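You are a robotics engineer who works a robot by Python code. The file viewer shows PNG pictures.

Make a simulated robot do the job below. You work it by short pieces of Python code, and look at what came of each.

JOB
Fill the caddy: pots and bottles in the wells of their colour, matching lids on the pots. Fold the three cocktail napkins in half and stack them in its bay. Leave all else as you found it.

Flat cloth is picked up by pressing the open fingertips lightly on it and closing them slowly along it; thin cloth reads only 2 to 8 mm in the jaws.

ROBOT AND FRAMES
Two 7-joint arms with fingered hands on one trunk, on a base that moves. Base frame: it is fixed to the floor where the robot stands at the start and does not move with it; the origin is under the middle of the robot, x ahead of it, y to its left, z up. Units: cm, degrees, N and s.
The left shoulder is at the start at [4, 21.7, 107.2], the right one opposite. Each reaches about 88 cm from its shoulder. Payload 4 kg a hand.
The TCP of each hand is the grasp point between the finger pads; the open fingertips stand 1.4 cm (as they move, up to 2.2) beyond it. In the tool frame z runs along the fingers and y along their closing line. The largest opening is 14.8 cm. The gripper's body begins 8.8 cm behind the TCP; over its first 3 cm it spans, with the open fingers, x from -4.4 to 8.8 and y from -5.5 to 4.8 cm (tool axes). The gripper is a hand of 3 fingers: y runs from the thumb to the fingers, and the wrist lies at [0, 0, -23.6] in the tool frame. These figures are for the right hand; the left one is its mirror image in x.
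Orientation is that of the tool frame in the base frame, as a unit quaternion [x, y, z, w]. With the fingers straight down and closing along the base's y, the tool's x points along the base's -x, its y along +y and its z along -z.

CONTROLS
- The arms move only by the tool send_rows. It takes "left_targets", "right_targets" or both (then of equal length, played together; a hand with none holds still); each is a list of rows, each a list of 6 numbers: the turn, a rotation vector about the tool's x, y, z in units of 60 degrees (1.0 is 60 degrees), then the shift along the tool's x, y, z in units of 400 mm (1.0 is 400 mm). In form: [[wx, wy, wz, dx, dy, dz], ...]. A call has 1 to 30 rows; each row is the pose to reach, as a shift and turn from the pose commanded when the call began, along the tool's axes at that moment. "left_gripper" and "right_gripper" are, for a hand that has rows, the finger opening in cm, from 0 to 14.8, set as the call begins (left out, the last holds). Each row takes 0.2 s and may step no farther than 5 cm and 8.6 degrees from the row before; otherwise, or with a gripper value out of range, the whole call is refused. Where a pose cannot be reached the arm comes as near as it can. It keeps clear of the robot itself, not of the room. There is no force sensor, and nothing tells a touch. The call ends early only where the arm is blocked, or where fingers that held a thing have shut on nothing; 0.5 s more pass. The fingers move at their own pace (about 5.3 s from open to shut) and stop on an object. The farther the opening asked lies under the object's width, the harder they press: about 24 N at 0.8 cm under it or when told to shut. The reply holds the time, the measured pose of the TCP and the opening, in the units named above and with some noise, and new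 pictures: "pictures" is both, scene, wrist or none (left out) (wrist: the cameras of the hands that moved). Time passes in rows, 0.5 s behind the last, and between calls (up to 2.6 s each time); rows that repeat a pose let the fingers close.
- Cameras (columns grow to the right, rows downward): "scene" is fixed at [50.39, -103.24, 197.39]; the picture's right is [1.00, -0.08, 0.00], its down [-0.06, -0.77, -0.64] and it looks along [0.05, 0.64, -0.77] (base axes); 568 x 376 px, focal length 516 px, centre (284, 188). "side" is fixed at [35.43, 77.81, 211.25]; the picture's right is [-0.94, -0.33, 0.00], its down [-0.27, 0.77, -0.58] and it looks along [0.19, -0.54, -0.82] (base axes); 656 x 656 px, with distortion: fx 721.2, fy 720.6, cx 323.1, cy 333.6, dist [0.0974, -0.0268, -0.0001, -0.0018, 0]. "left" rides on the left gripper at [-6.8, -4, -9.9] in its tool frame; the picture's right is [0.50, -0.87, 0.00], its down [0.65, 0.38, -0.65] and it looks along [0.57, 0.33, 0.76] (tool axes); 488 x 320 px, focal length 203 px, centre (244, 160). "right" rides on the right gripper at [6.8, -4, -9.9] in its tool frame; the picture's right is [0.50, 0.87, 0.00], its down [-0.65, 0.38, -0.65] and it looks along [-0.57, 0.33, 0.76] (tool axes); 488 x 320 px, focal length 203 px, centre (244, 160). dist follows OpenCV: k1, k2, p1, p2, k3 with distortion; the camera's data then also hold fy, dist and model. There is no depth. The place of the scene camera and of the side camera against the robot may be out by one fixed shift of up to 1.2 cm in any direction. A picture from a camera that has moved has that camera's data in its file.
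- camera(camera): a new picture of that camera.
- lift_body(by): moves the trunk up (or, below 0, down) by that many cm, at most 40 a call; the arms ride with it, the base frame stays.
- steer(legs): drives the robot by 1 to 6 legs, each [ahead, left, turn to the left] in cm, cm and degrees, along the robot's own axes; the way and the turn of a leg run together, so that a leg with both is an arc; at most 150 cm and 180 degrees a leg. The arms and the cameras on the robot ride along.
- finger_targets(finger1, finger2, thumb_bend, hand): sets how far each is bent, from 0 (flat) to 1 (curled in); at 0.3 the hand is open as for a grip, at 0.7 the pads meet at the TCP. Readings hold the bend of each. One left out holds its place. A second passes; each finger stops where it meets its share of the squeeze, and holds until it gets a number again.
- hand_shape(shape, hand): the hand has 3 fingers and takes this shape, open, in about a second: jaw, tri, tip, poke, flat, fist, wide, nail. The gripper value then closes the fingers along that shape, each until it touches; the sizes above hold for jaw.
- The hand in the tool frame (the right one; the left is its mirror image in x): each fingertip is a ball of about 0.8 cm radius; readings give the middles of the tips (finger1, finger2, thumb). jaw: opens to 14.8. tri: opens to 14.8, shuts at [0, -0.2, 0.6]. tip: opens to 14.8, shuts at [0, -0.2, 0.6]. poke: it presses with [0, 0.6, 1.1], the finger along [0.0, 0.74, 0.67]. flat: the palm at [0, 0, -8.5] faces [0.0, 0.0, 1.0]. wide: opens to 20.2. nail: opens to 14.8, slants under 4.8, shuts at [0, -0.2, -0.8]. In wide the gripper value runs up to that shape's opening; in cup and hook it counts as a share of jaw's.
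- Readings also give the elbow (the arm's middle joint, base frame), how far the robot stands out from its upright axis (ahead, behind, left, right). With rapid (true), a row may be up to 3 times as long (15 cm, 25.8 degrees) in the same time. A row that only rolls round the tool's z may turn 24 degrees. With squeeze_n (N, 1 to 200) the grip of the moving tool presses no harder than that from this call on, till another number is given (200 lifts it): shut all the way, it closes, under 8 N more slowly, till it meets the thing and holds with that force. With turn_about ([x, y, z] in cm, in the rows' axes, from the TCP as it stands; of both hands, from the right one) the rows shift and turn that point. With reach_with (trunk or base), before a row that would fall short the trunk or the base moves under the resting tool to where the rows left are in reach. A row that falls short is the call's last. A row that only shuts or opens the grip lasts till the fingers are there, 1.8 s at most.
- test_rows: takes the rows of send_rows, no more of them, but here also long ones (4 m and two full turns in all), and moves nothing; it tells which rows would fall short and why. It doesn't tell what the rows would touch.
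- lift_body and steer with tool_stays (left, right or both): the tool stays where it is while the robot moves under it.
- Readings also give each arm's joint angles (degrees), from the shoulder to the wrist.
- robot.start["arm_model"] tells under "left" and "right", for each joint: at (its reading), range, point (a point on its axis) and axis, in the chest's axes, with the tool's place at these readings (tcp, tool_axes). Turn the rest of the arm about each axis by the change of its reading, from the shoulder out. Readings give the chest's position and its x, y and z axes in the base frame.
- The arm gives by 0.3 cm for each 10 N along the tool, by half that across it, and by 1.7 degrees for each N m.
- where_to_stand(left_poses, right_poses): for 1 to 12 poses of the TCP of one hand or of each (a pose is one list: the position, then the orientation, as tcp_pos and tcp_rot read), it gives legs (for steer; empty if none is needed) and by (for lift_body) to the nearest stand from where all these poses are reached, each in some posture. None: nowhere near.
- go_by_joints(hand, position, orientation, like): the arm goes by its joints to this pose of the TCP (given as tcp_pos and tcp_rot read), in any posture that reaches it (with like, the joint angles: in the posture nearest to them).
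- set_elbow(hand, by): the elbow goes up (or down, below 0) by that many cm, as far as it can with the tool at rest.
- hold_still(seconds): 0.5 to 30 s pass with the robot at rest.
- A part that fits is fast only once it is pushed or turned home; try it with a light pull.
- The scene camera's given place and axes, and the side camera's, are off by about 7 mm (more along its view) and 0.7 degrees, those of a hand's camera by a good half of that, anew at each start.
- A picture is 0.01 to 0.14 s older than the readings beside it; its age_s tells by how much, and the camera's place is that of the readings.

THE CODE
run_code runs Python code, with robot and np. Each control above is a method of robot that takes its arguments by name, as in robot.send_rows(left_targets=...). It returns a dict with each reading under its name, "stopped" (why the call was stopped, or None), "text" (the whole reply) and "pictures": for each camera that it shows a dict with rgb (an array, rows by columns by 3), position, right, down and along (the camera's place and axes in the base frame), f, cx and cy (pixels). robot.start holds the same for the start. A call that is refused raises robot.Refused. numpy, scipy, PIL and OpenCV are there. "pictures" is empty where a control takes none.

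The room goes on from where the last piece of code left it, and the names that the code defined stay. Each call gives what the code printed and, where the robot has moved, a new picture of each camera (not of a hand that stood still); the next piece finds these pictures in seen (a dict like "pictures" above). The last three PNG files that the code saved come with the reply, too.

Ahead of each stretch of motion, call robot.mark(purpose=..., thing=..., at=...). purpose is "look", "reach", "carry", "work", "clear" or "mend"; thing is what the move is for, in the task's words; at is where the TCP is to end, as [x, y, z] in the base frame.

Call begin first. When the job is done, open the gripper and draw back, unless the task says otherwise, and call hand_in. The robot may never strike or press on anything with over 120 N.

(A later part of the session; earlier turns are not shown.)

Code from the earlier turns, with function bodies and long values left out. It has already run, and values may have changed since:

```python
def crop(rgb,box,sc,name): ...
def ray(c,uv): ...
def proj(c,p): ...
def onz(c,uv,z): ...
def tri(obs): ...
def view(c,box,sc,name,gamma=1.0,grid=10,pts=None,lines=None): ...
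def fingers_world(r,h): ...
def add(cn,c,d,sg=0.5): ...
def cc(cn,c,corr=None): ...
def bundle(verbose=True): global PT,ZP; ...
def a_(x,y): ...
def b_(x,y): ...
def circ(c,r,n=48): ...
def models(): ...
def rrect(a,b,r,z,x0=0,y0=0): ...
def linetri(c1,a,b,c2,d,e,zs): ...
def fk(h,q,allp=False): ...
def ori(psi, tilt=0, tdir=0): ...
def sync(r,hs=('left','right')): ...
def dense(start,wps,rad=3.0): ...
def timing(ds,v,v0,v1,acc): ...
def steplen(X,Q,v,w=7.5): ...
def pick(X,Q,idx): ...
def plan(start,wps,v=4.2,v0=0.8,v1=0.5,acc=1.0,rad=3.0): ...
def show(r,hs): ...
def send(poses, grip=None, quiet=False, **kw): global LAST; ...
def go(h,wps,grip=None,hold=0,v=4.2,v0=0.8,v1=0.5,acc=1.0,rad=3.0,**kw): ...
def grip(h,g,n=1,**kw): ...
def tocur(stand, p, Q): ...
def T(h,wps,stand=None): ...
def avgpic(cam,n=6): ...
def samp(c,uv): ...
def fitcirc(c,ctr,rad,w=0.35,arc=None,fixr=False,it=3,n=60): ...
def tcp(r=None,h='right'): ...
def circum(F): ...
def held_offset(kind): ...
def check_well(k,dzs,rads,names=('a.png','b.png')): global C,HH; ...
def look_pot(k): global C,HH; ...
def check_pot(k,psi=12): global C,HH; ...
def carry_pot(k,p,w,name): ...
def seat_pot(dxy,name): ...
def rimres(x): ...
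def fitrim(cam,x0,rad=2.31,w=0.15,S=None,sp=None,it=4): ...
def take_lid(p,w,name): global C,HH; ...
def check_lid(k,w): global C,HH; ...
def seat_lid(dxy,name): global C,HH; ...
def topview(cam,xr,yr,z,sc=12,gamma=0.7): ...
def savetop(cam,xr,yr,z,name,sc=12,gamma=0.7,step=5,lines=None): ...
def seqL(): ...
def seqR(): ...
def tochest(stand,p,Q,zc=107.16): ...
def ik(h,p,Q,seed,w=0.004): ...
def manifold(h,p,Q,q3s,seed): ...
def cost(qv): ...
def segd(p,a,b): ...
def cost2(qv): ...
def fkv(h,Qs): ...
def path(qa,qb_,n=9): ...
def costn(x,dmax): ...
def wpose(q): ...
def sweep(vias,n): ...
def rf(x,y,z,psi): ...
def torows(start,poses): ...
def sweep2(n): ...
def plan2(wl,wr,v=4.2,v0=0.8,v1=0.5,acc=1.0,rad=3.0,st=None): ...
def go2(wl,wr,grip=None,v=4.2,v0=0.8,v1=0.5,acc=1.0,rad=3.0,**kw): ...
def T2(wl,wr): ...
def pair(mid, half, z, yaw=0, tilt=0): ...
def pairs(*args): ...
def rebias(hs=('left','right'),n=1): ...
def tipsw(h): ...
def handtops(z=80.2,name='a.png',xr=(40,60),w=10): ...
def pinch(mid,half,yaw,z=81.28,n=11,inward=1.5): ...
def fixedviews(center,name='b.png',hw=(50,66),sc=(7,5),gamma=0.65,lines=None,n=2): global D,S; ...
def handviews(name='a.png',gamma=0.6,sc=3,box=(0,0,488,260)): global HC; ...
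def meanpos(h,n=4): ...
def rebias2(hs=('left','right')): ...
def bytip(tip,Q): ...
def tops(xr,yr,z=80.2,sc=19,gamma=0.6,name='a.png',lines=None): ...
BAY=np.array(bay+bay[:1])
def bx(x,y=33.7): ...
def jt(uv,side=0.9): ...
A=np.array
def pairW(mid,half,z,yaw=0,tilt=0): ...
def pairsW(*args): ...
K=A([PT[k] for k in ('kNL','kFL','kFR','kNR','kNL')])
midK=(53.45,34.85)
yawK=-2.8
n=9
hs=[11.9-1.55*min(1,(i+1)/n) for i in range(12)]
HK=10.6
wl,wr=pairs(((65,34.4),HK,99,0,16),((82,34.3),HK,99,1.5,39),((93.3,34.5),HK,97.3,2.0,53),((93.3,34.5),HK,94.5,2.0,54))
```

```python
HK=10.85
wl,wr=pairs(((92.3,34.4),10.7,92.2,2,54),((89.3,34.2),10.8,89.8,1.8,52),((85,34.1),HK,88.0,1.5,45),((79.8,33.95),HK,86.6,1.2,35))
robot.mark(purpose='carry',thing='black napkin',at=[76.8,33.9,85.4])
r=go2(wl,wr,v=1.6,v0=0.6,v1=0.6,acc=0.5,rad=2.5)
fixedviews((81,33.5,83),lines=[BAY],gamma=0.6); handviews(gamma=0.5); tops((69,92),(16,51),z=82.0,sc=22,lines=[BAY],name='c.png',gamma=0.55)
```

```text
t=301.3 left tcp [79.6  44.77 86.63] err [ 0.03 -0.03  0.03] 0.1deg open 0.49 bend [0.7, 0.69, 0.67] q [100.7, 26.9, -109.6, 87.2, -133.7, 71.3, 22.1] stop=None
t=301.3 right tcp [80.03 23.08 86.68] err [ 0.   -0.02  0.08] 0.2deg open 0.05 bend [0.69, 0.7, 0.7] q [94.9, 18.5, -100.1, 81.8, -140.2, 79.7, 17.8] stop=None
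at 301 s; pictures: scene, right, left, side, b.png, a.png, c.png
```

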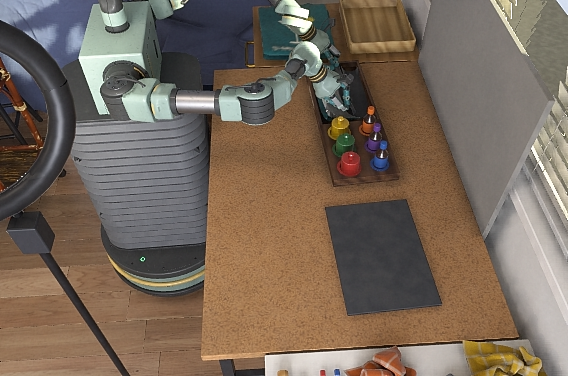

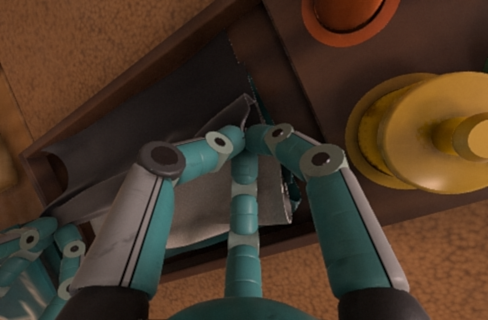

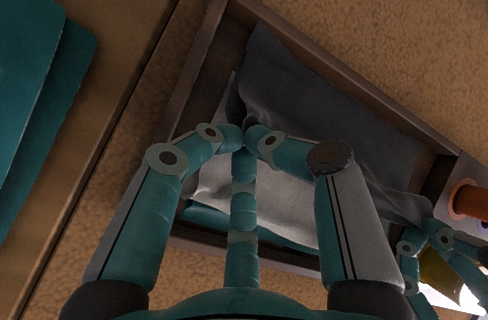

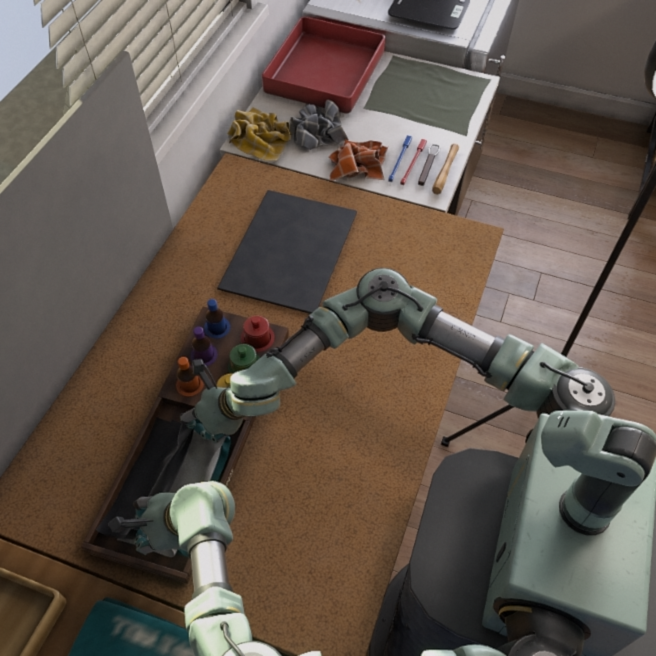

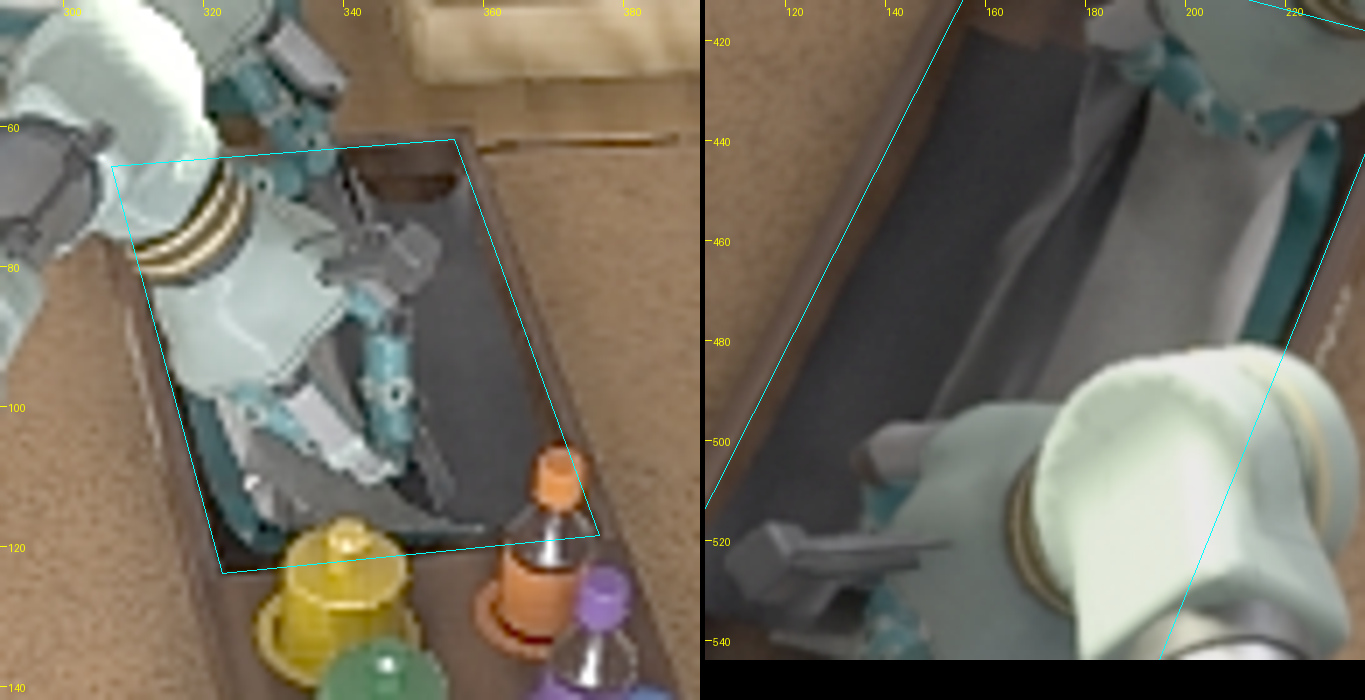

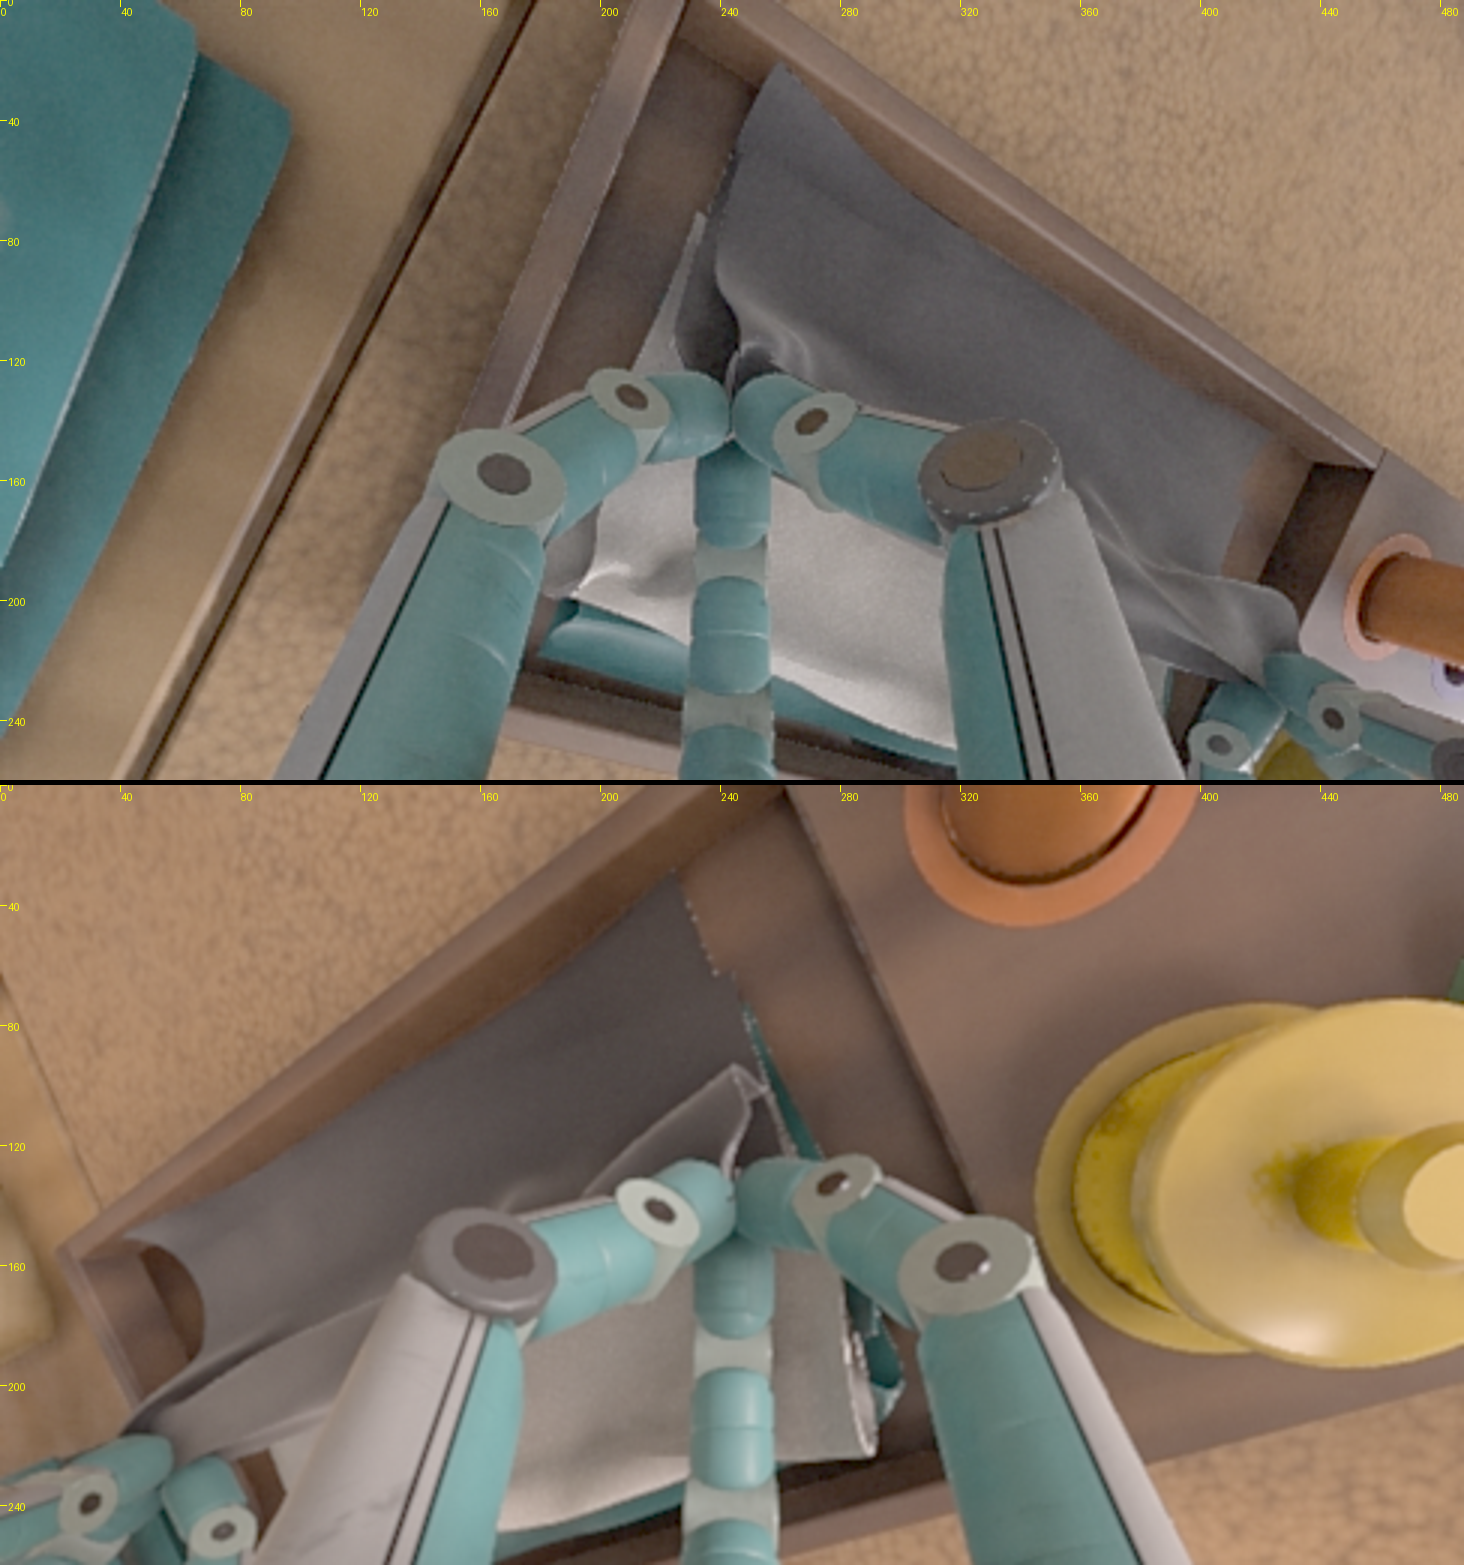

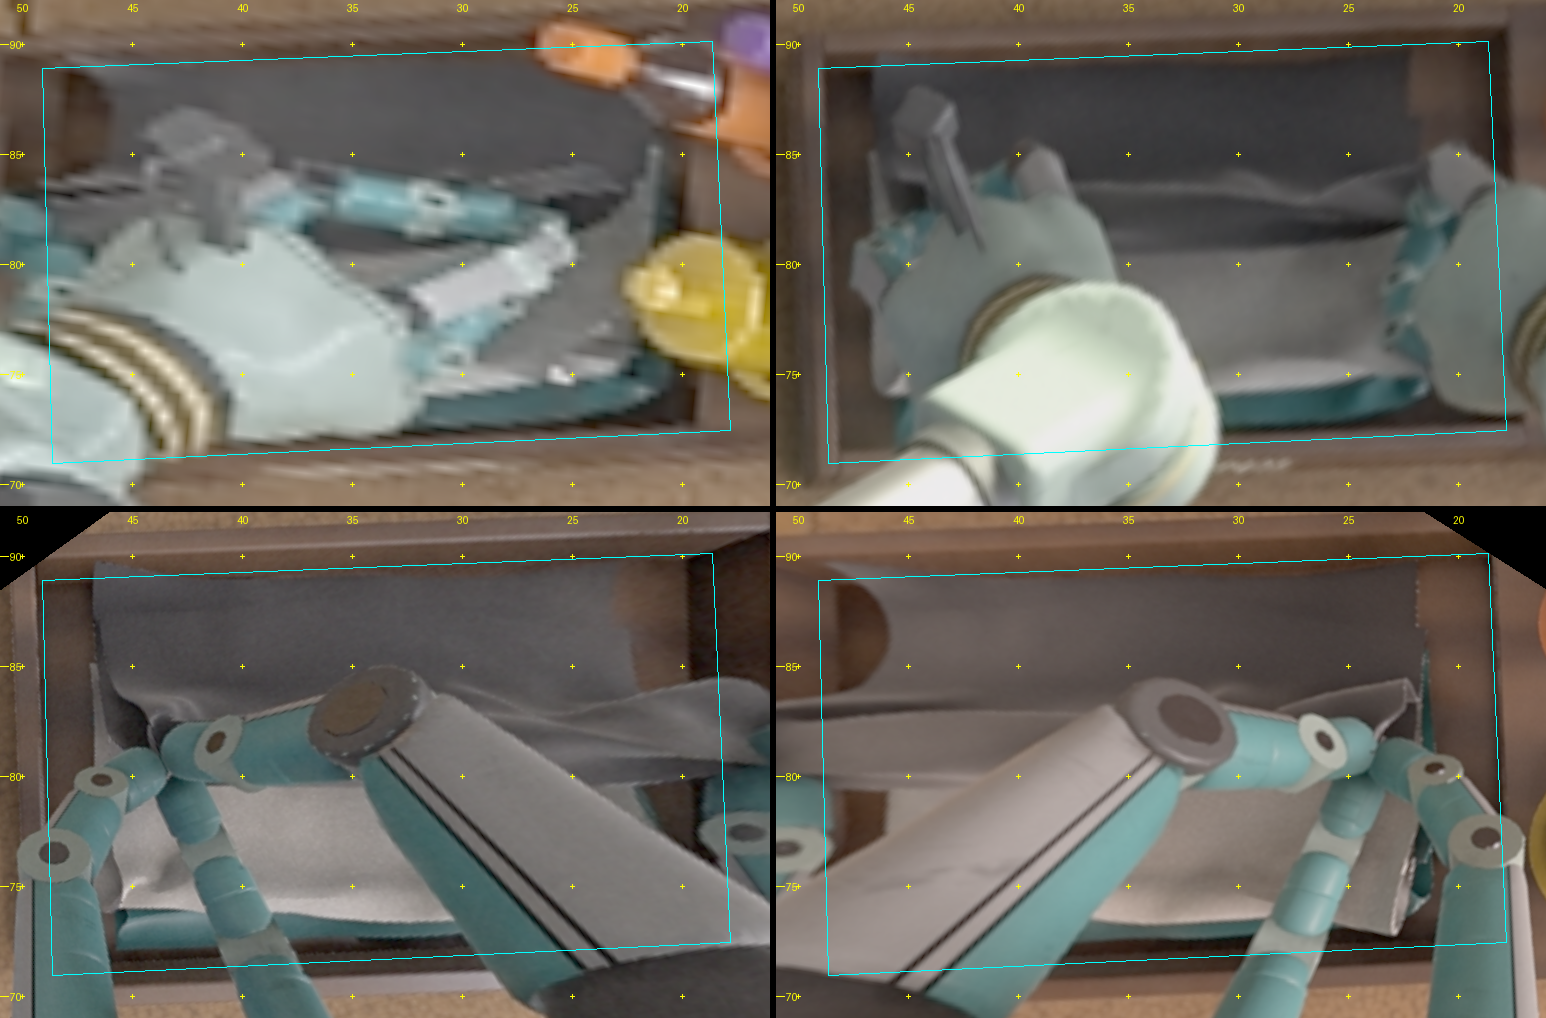

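```python
fl,fr=pair((76.4,33.9),HK,85.8,1.2,29)
r=go2([fl],[fr],v=1.0,v0=0.6,v1=0.4)
fixedviews((81,33.5,83),lines=[BAY],gamma=0.6); handviews(gamma=0.5); tops((69,92),(16,51),z=82.0,sc=22,lines=[BAY],name='c.png',gamma=0.55)
```

```text
t=302.7 left tcp [76.21 44.72 85.77] err [ 0.04 -0.03 -0.03] 0.1deg open 0.49 bend [0.7, 0.69, 0.67] q [101.6, 28.0, -109.8, 90.9, -129.1, 74.9, 19.9] stop=None
t=302.7 right tcp [76.65 23.03 85.84] err [ 0.02 -0.02  0.04] 0.4deg open 0.05 bend [0.69, 0.7, 0.7] q [95.7, 19.5, -100.2, 85.5, -135.9, 83.9, 16.8] stop=None
at 303 s; pictures: scene, right, left, side, b.png, a.png, c.png
```

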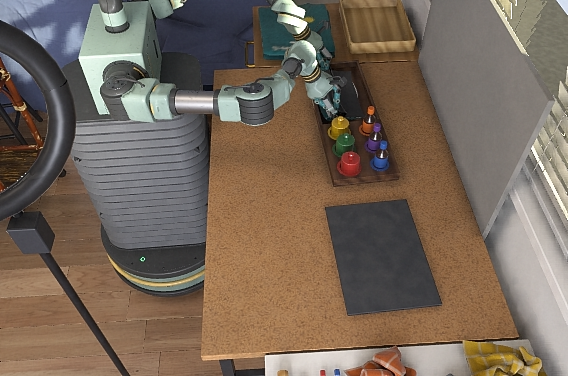

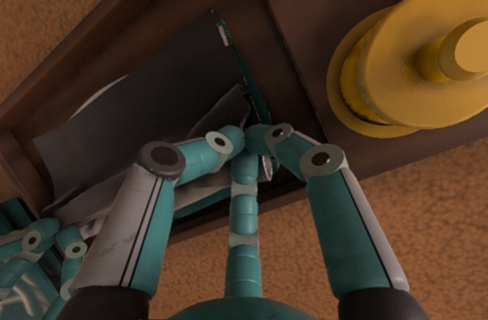

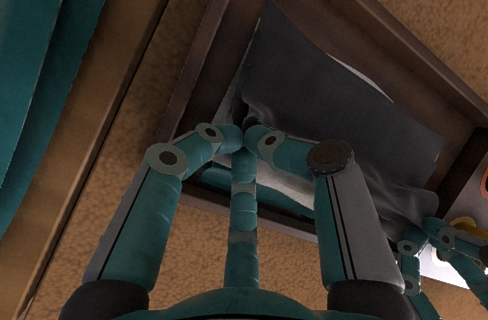

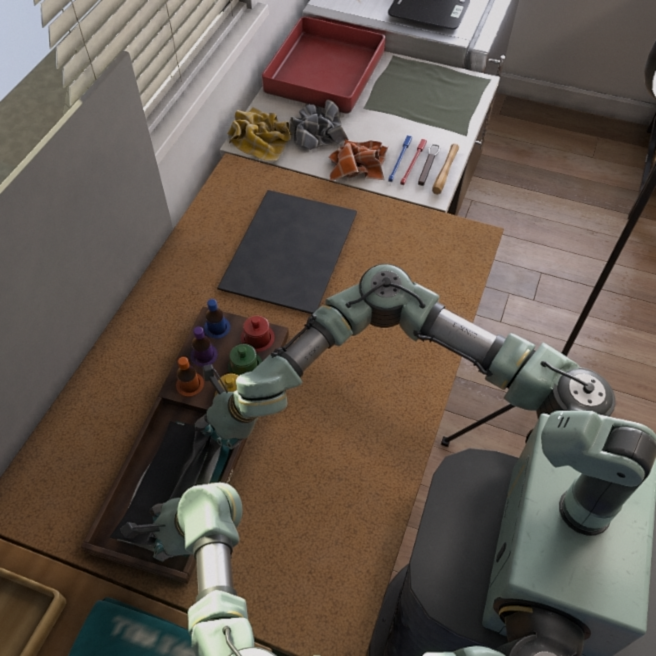

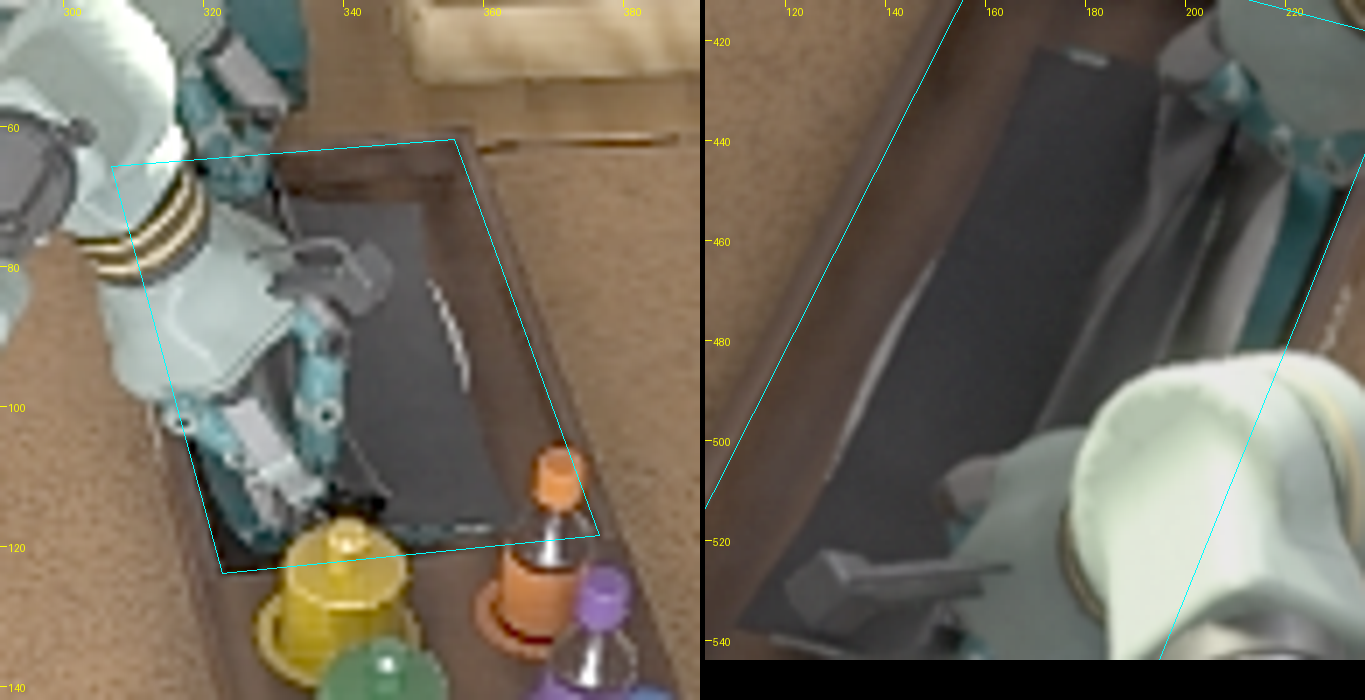

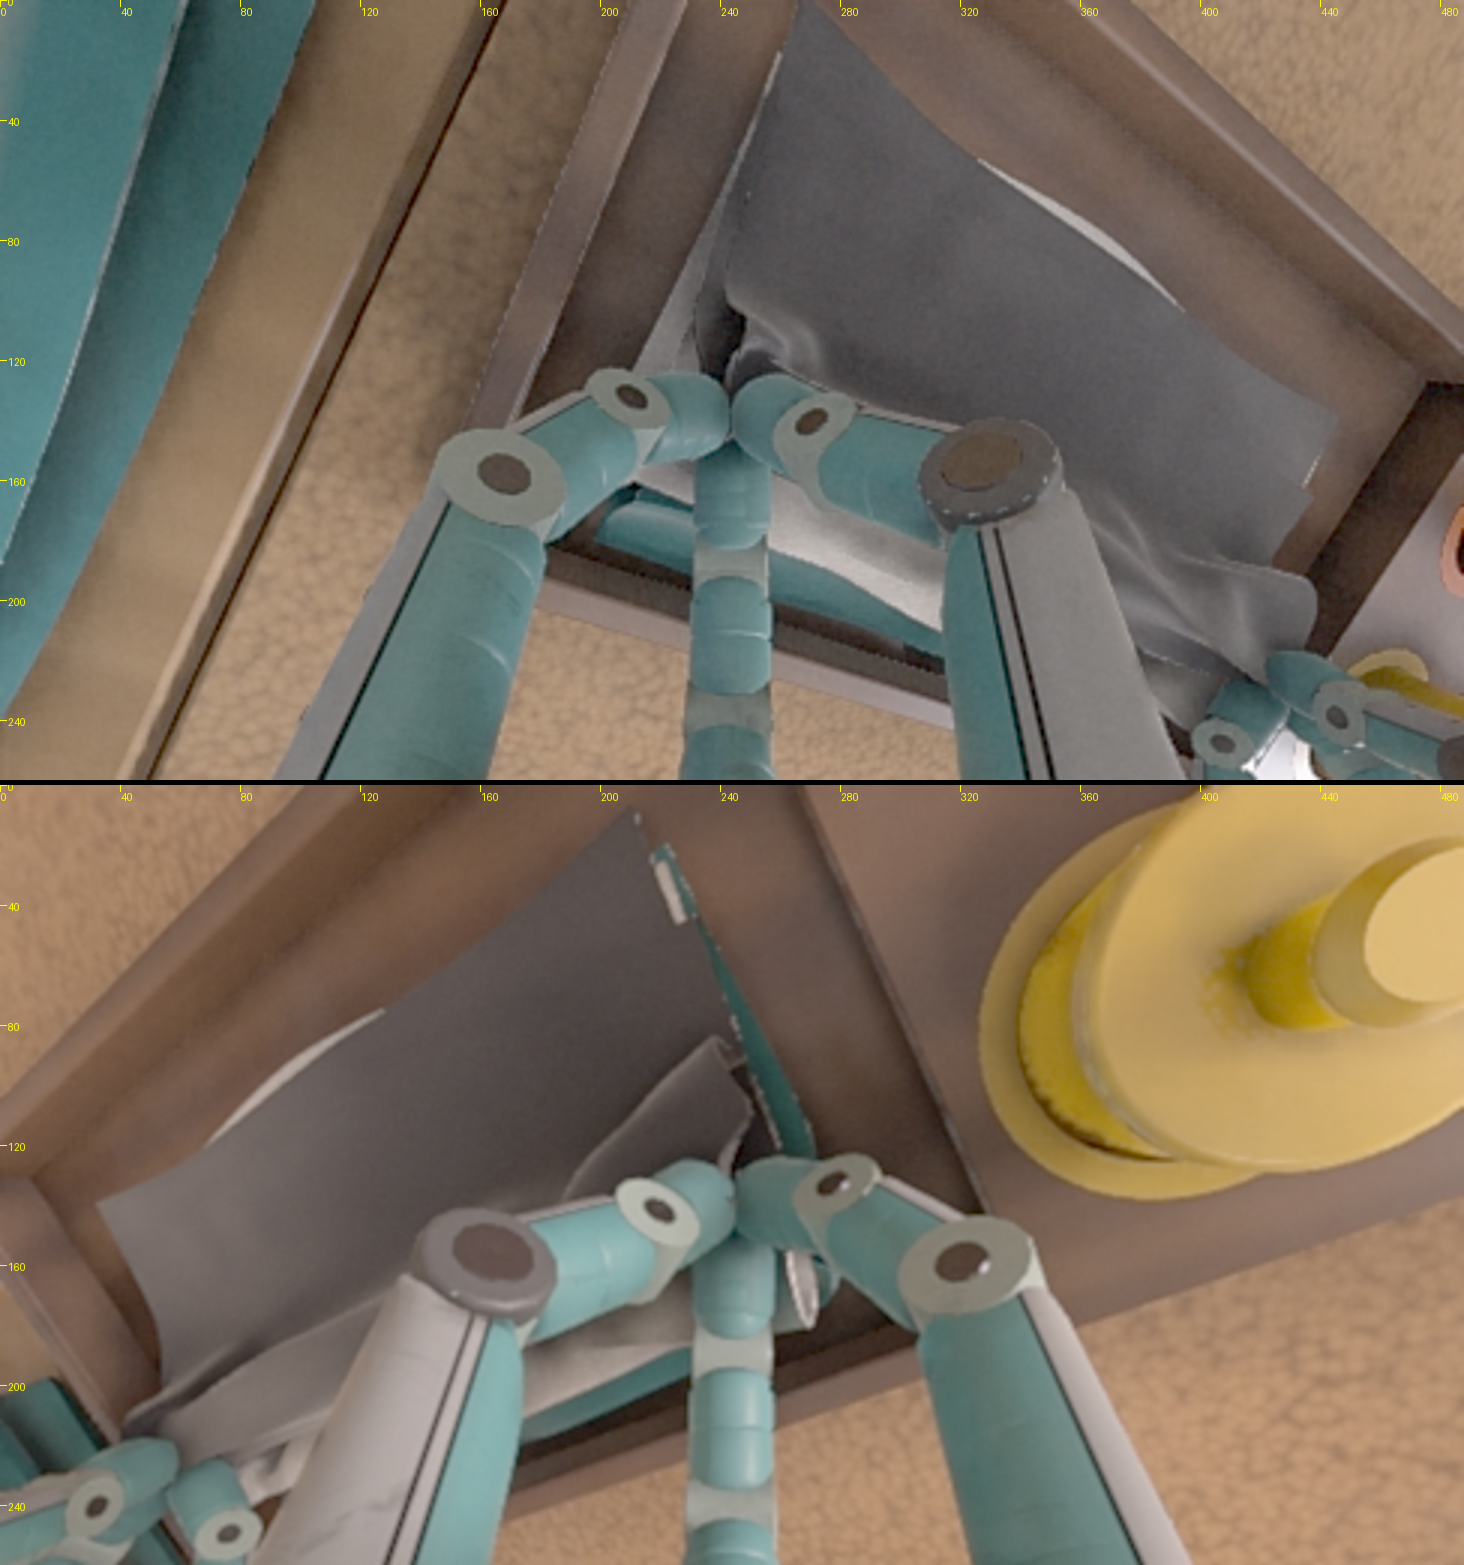

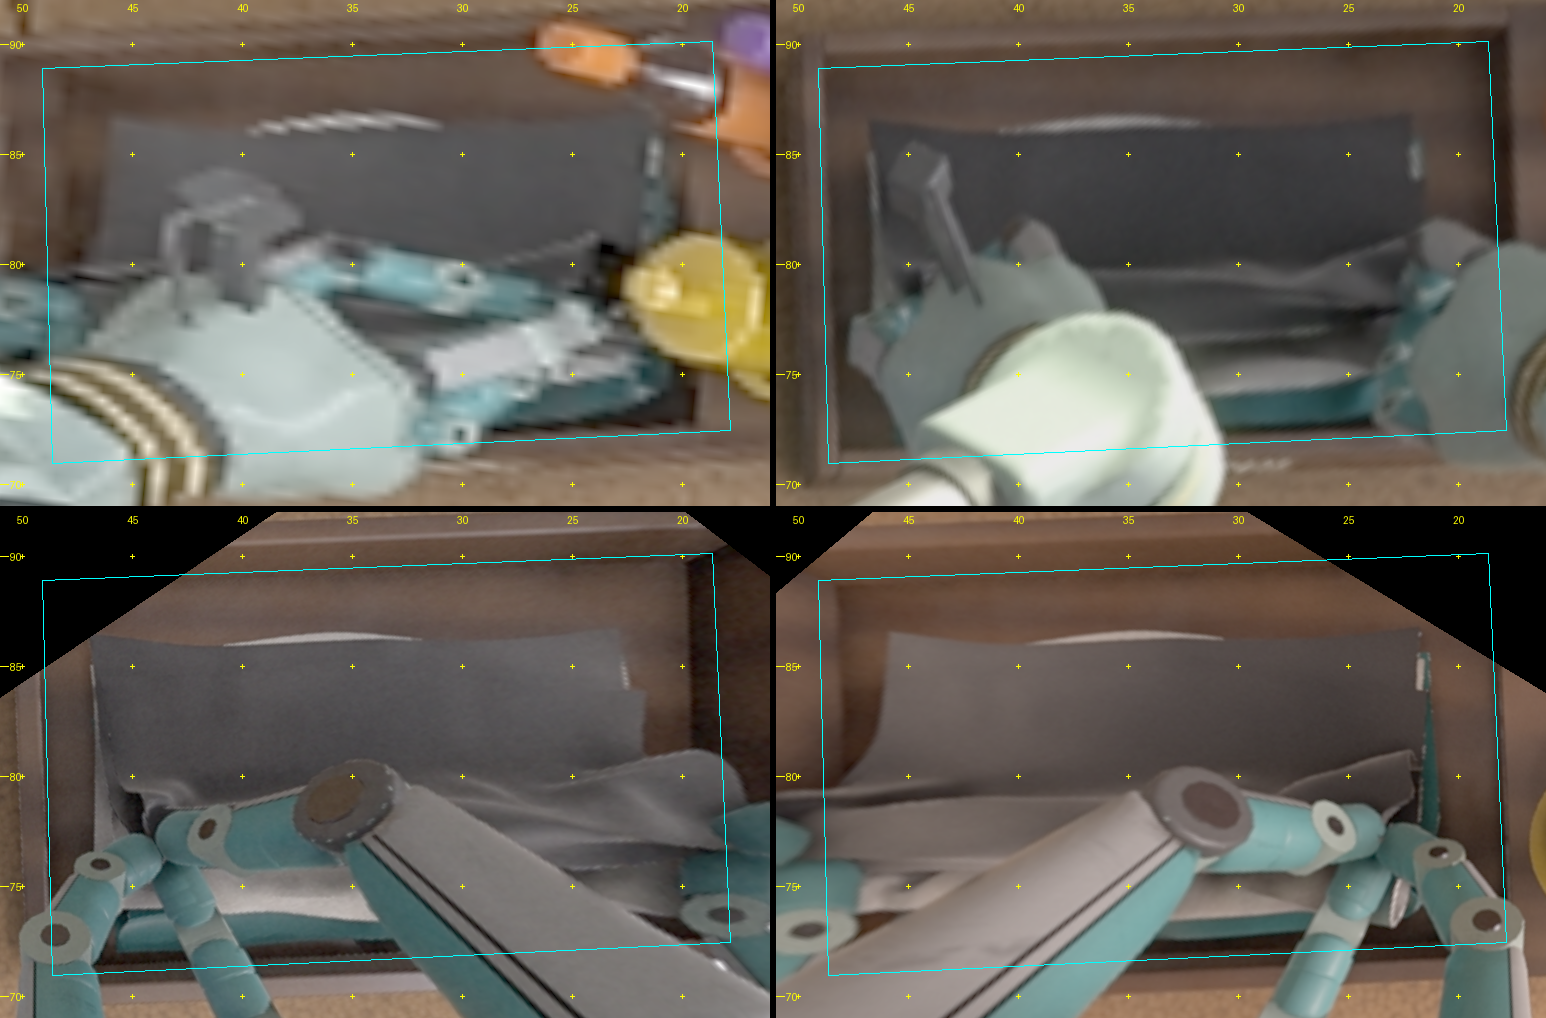

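```python
robot.mark(purpose='clear',thing='black napkin',at=[69,33.9,91])
r=send({'left':[fl]*4,'right':[fr]*4},{'left':3.4,'right':3.0})
handviews(gamma=0.5,name='b.png',sc=2)
```

```text
t=304.3 left tcp [76.23 44.76 85.82] err [0.06 0.01 0.02] 0.0deg open 3.54 bend [0.61, 0.61, 0.61] q [101.7, 28.0, -109.8, 90.8, -129.0, 75.0, 19.8] stop=None
t=304.3 right tcp [76.66 23.   85.84] err [ 0.03 -0.05  0.04] 0.4deg open 3.02 bend [0.61, 0.62, 0.62] q [95.7, 19.5, -100.2, 85.5, -135.9, 83.9, 16.8] stop=None
at 304 s; pictures: scene, right, left, side, b.png
```

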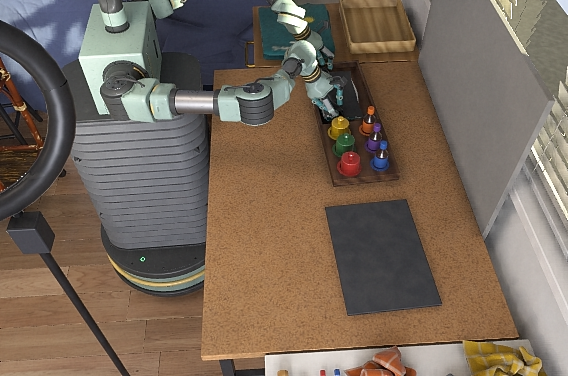

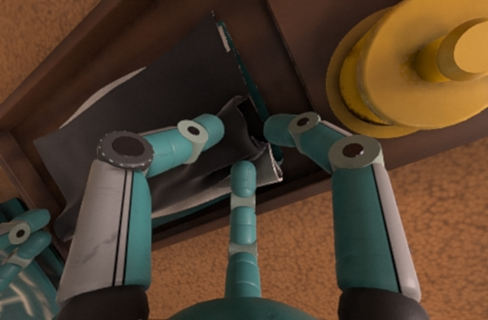

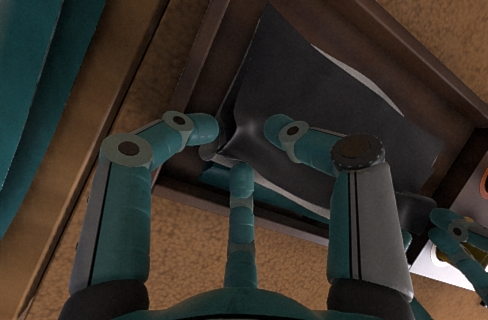

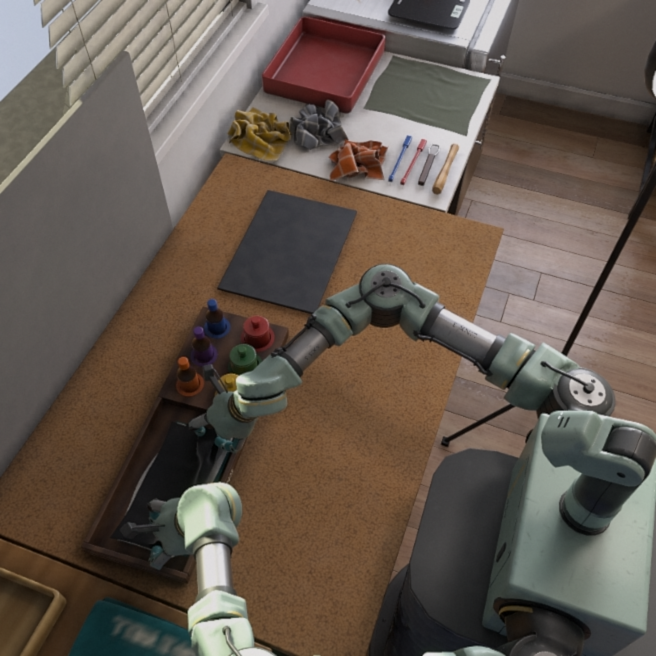

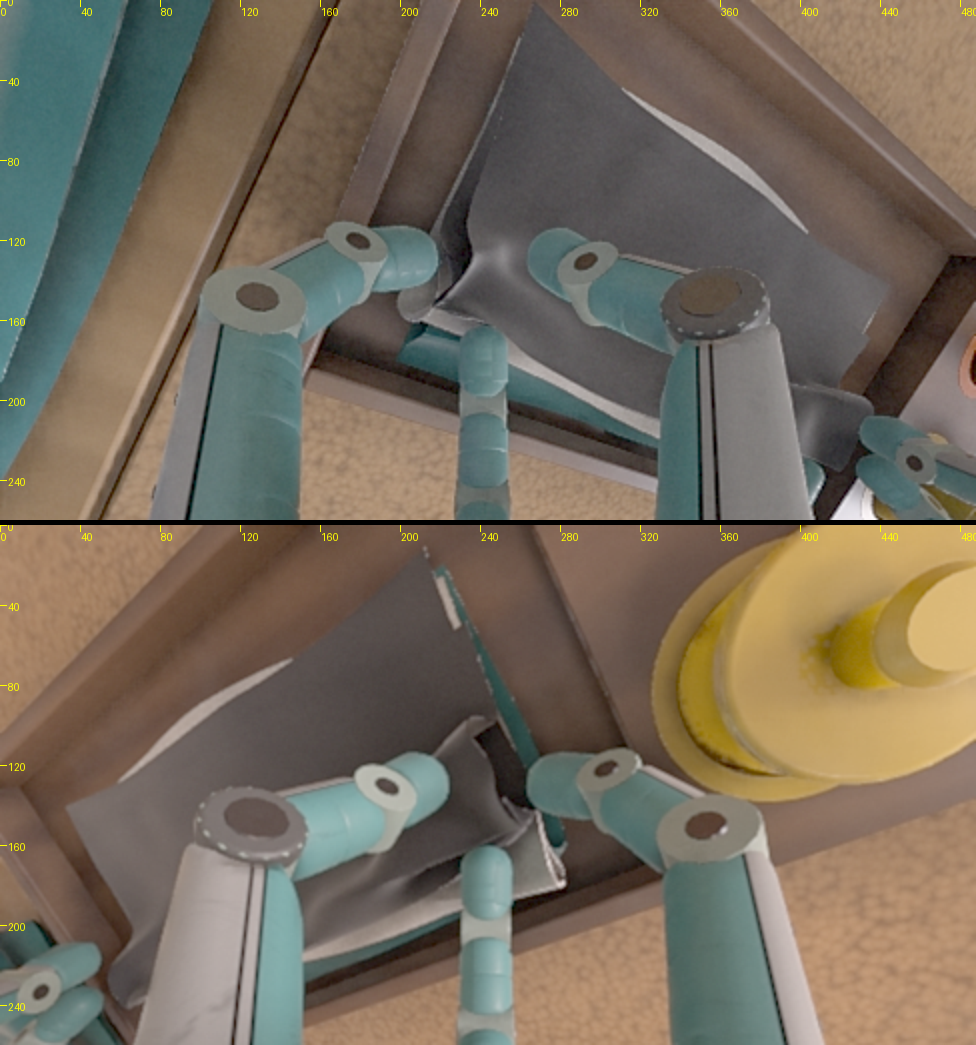

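```python
wl=[(fl[0]+A([-0.8,0,1.5]),fl[1]),(A([73.3,45.0,91.0]),fl[1])]
wr=[(fr[0]+A([-0.8,0,1.5]),fr[1]),(A([73.7,23.0,91.0]),fr[1])]
r=go2(wl,wr,v=1.8,v0=0.5,v1=0.8,acc=0.5,rad=1)
fixedviews((81,33.5,83),lines=[BAY],gamma=0.55,n=3); handviews(gamma=0.5); tops((69,92),(16,51),z=82.2,sc=22,lines=[BAY],name='c.png',gamma=0.55)
```

```text
t=305.8 left tcp [73.34 45.05 90.97] err [ 0.04  0.05 -0.03] 0.0deg open 3.54 bend [0.61, 0.61, 0.61] q [108.1, 30.8, -108.9, 98.1, -127.0, 80.4, 19.7] stop=None
t=305.8 right tcp [73.67 22.96 90.99] err [-0.03 -0.04 -0.01] 0.2deg open 3.02 bend [0.62, 0.62, 0.62] q [101.8, 21.7, -99.3, 93.1, -133.8, 89.5, 17.9] stop=None
at 306 s; pictures: scene, right, left, side, b.png, a.png, c.png
```

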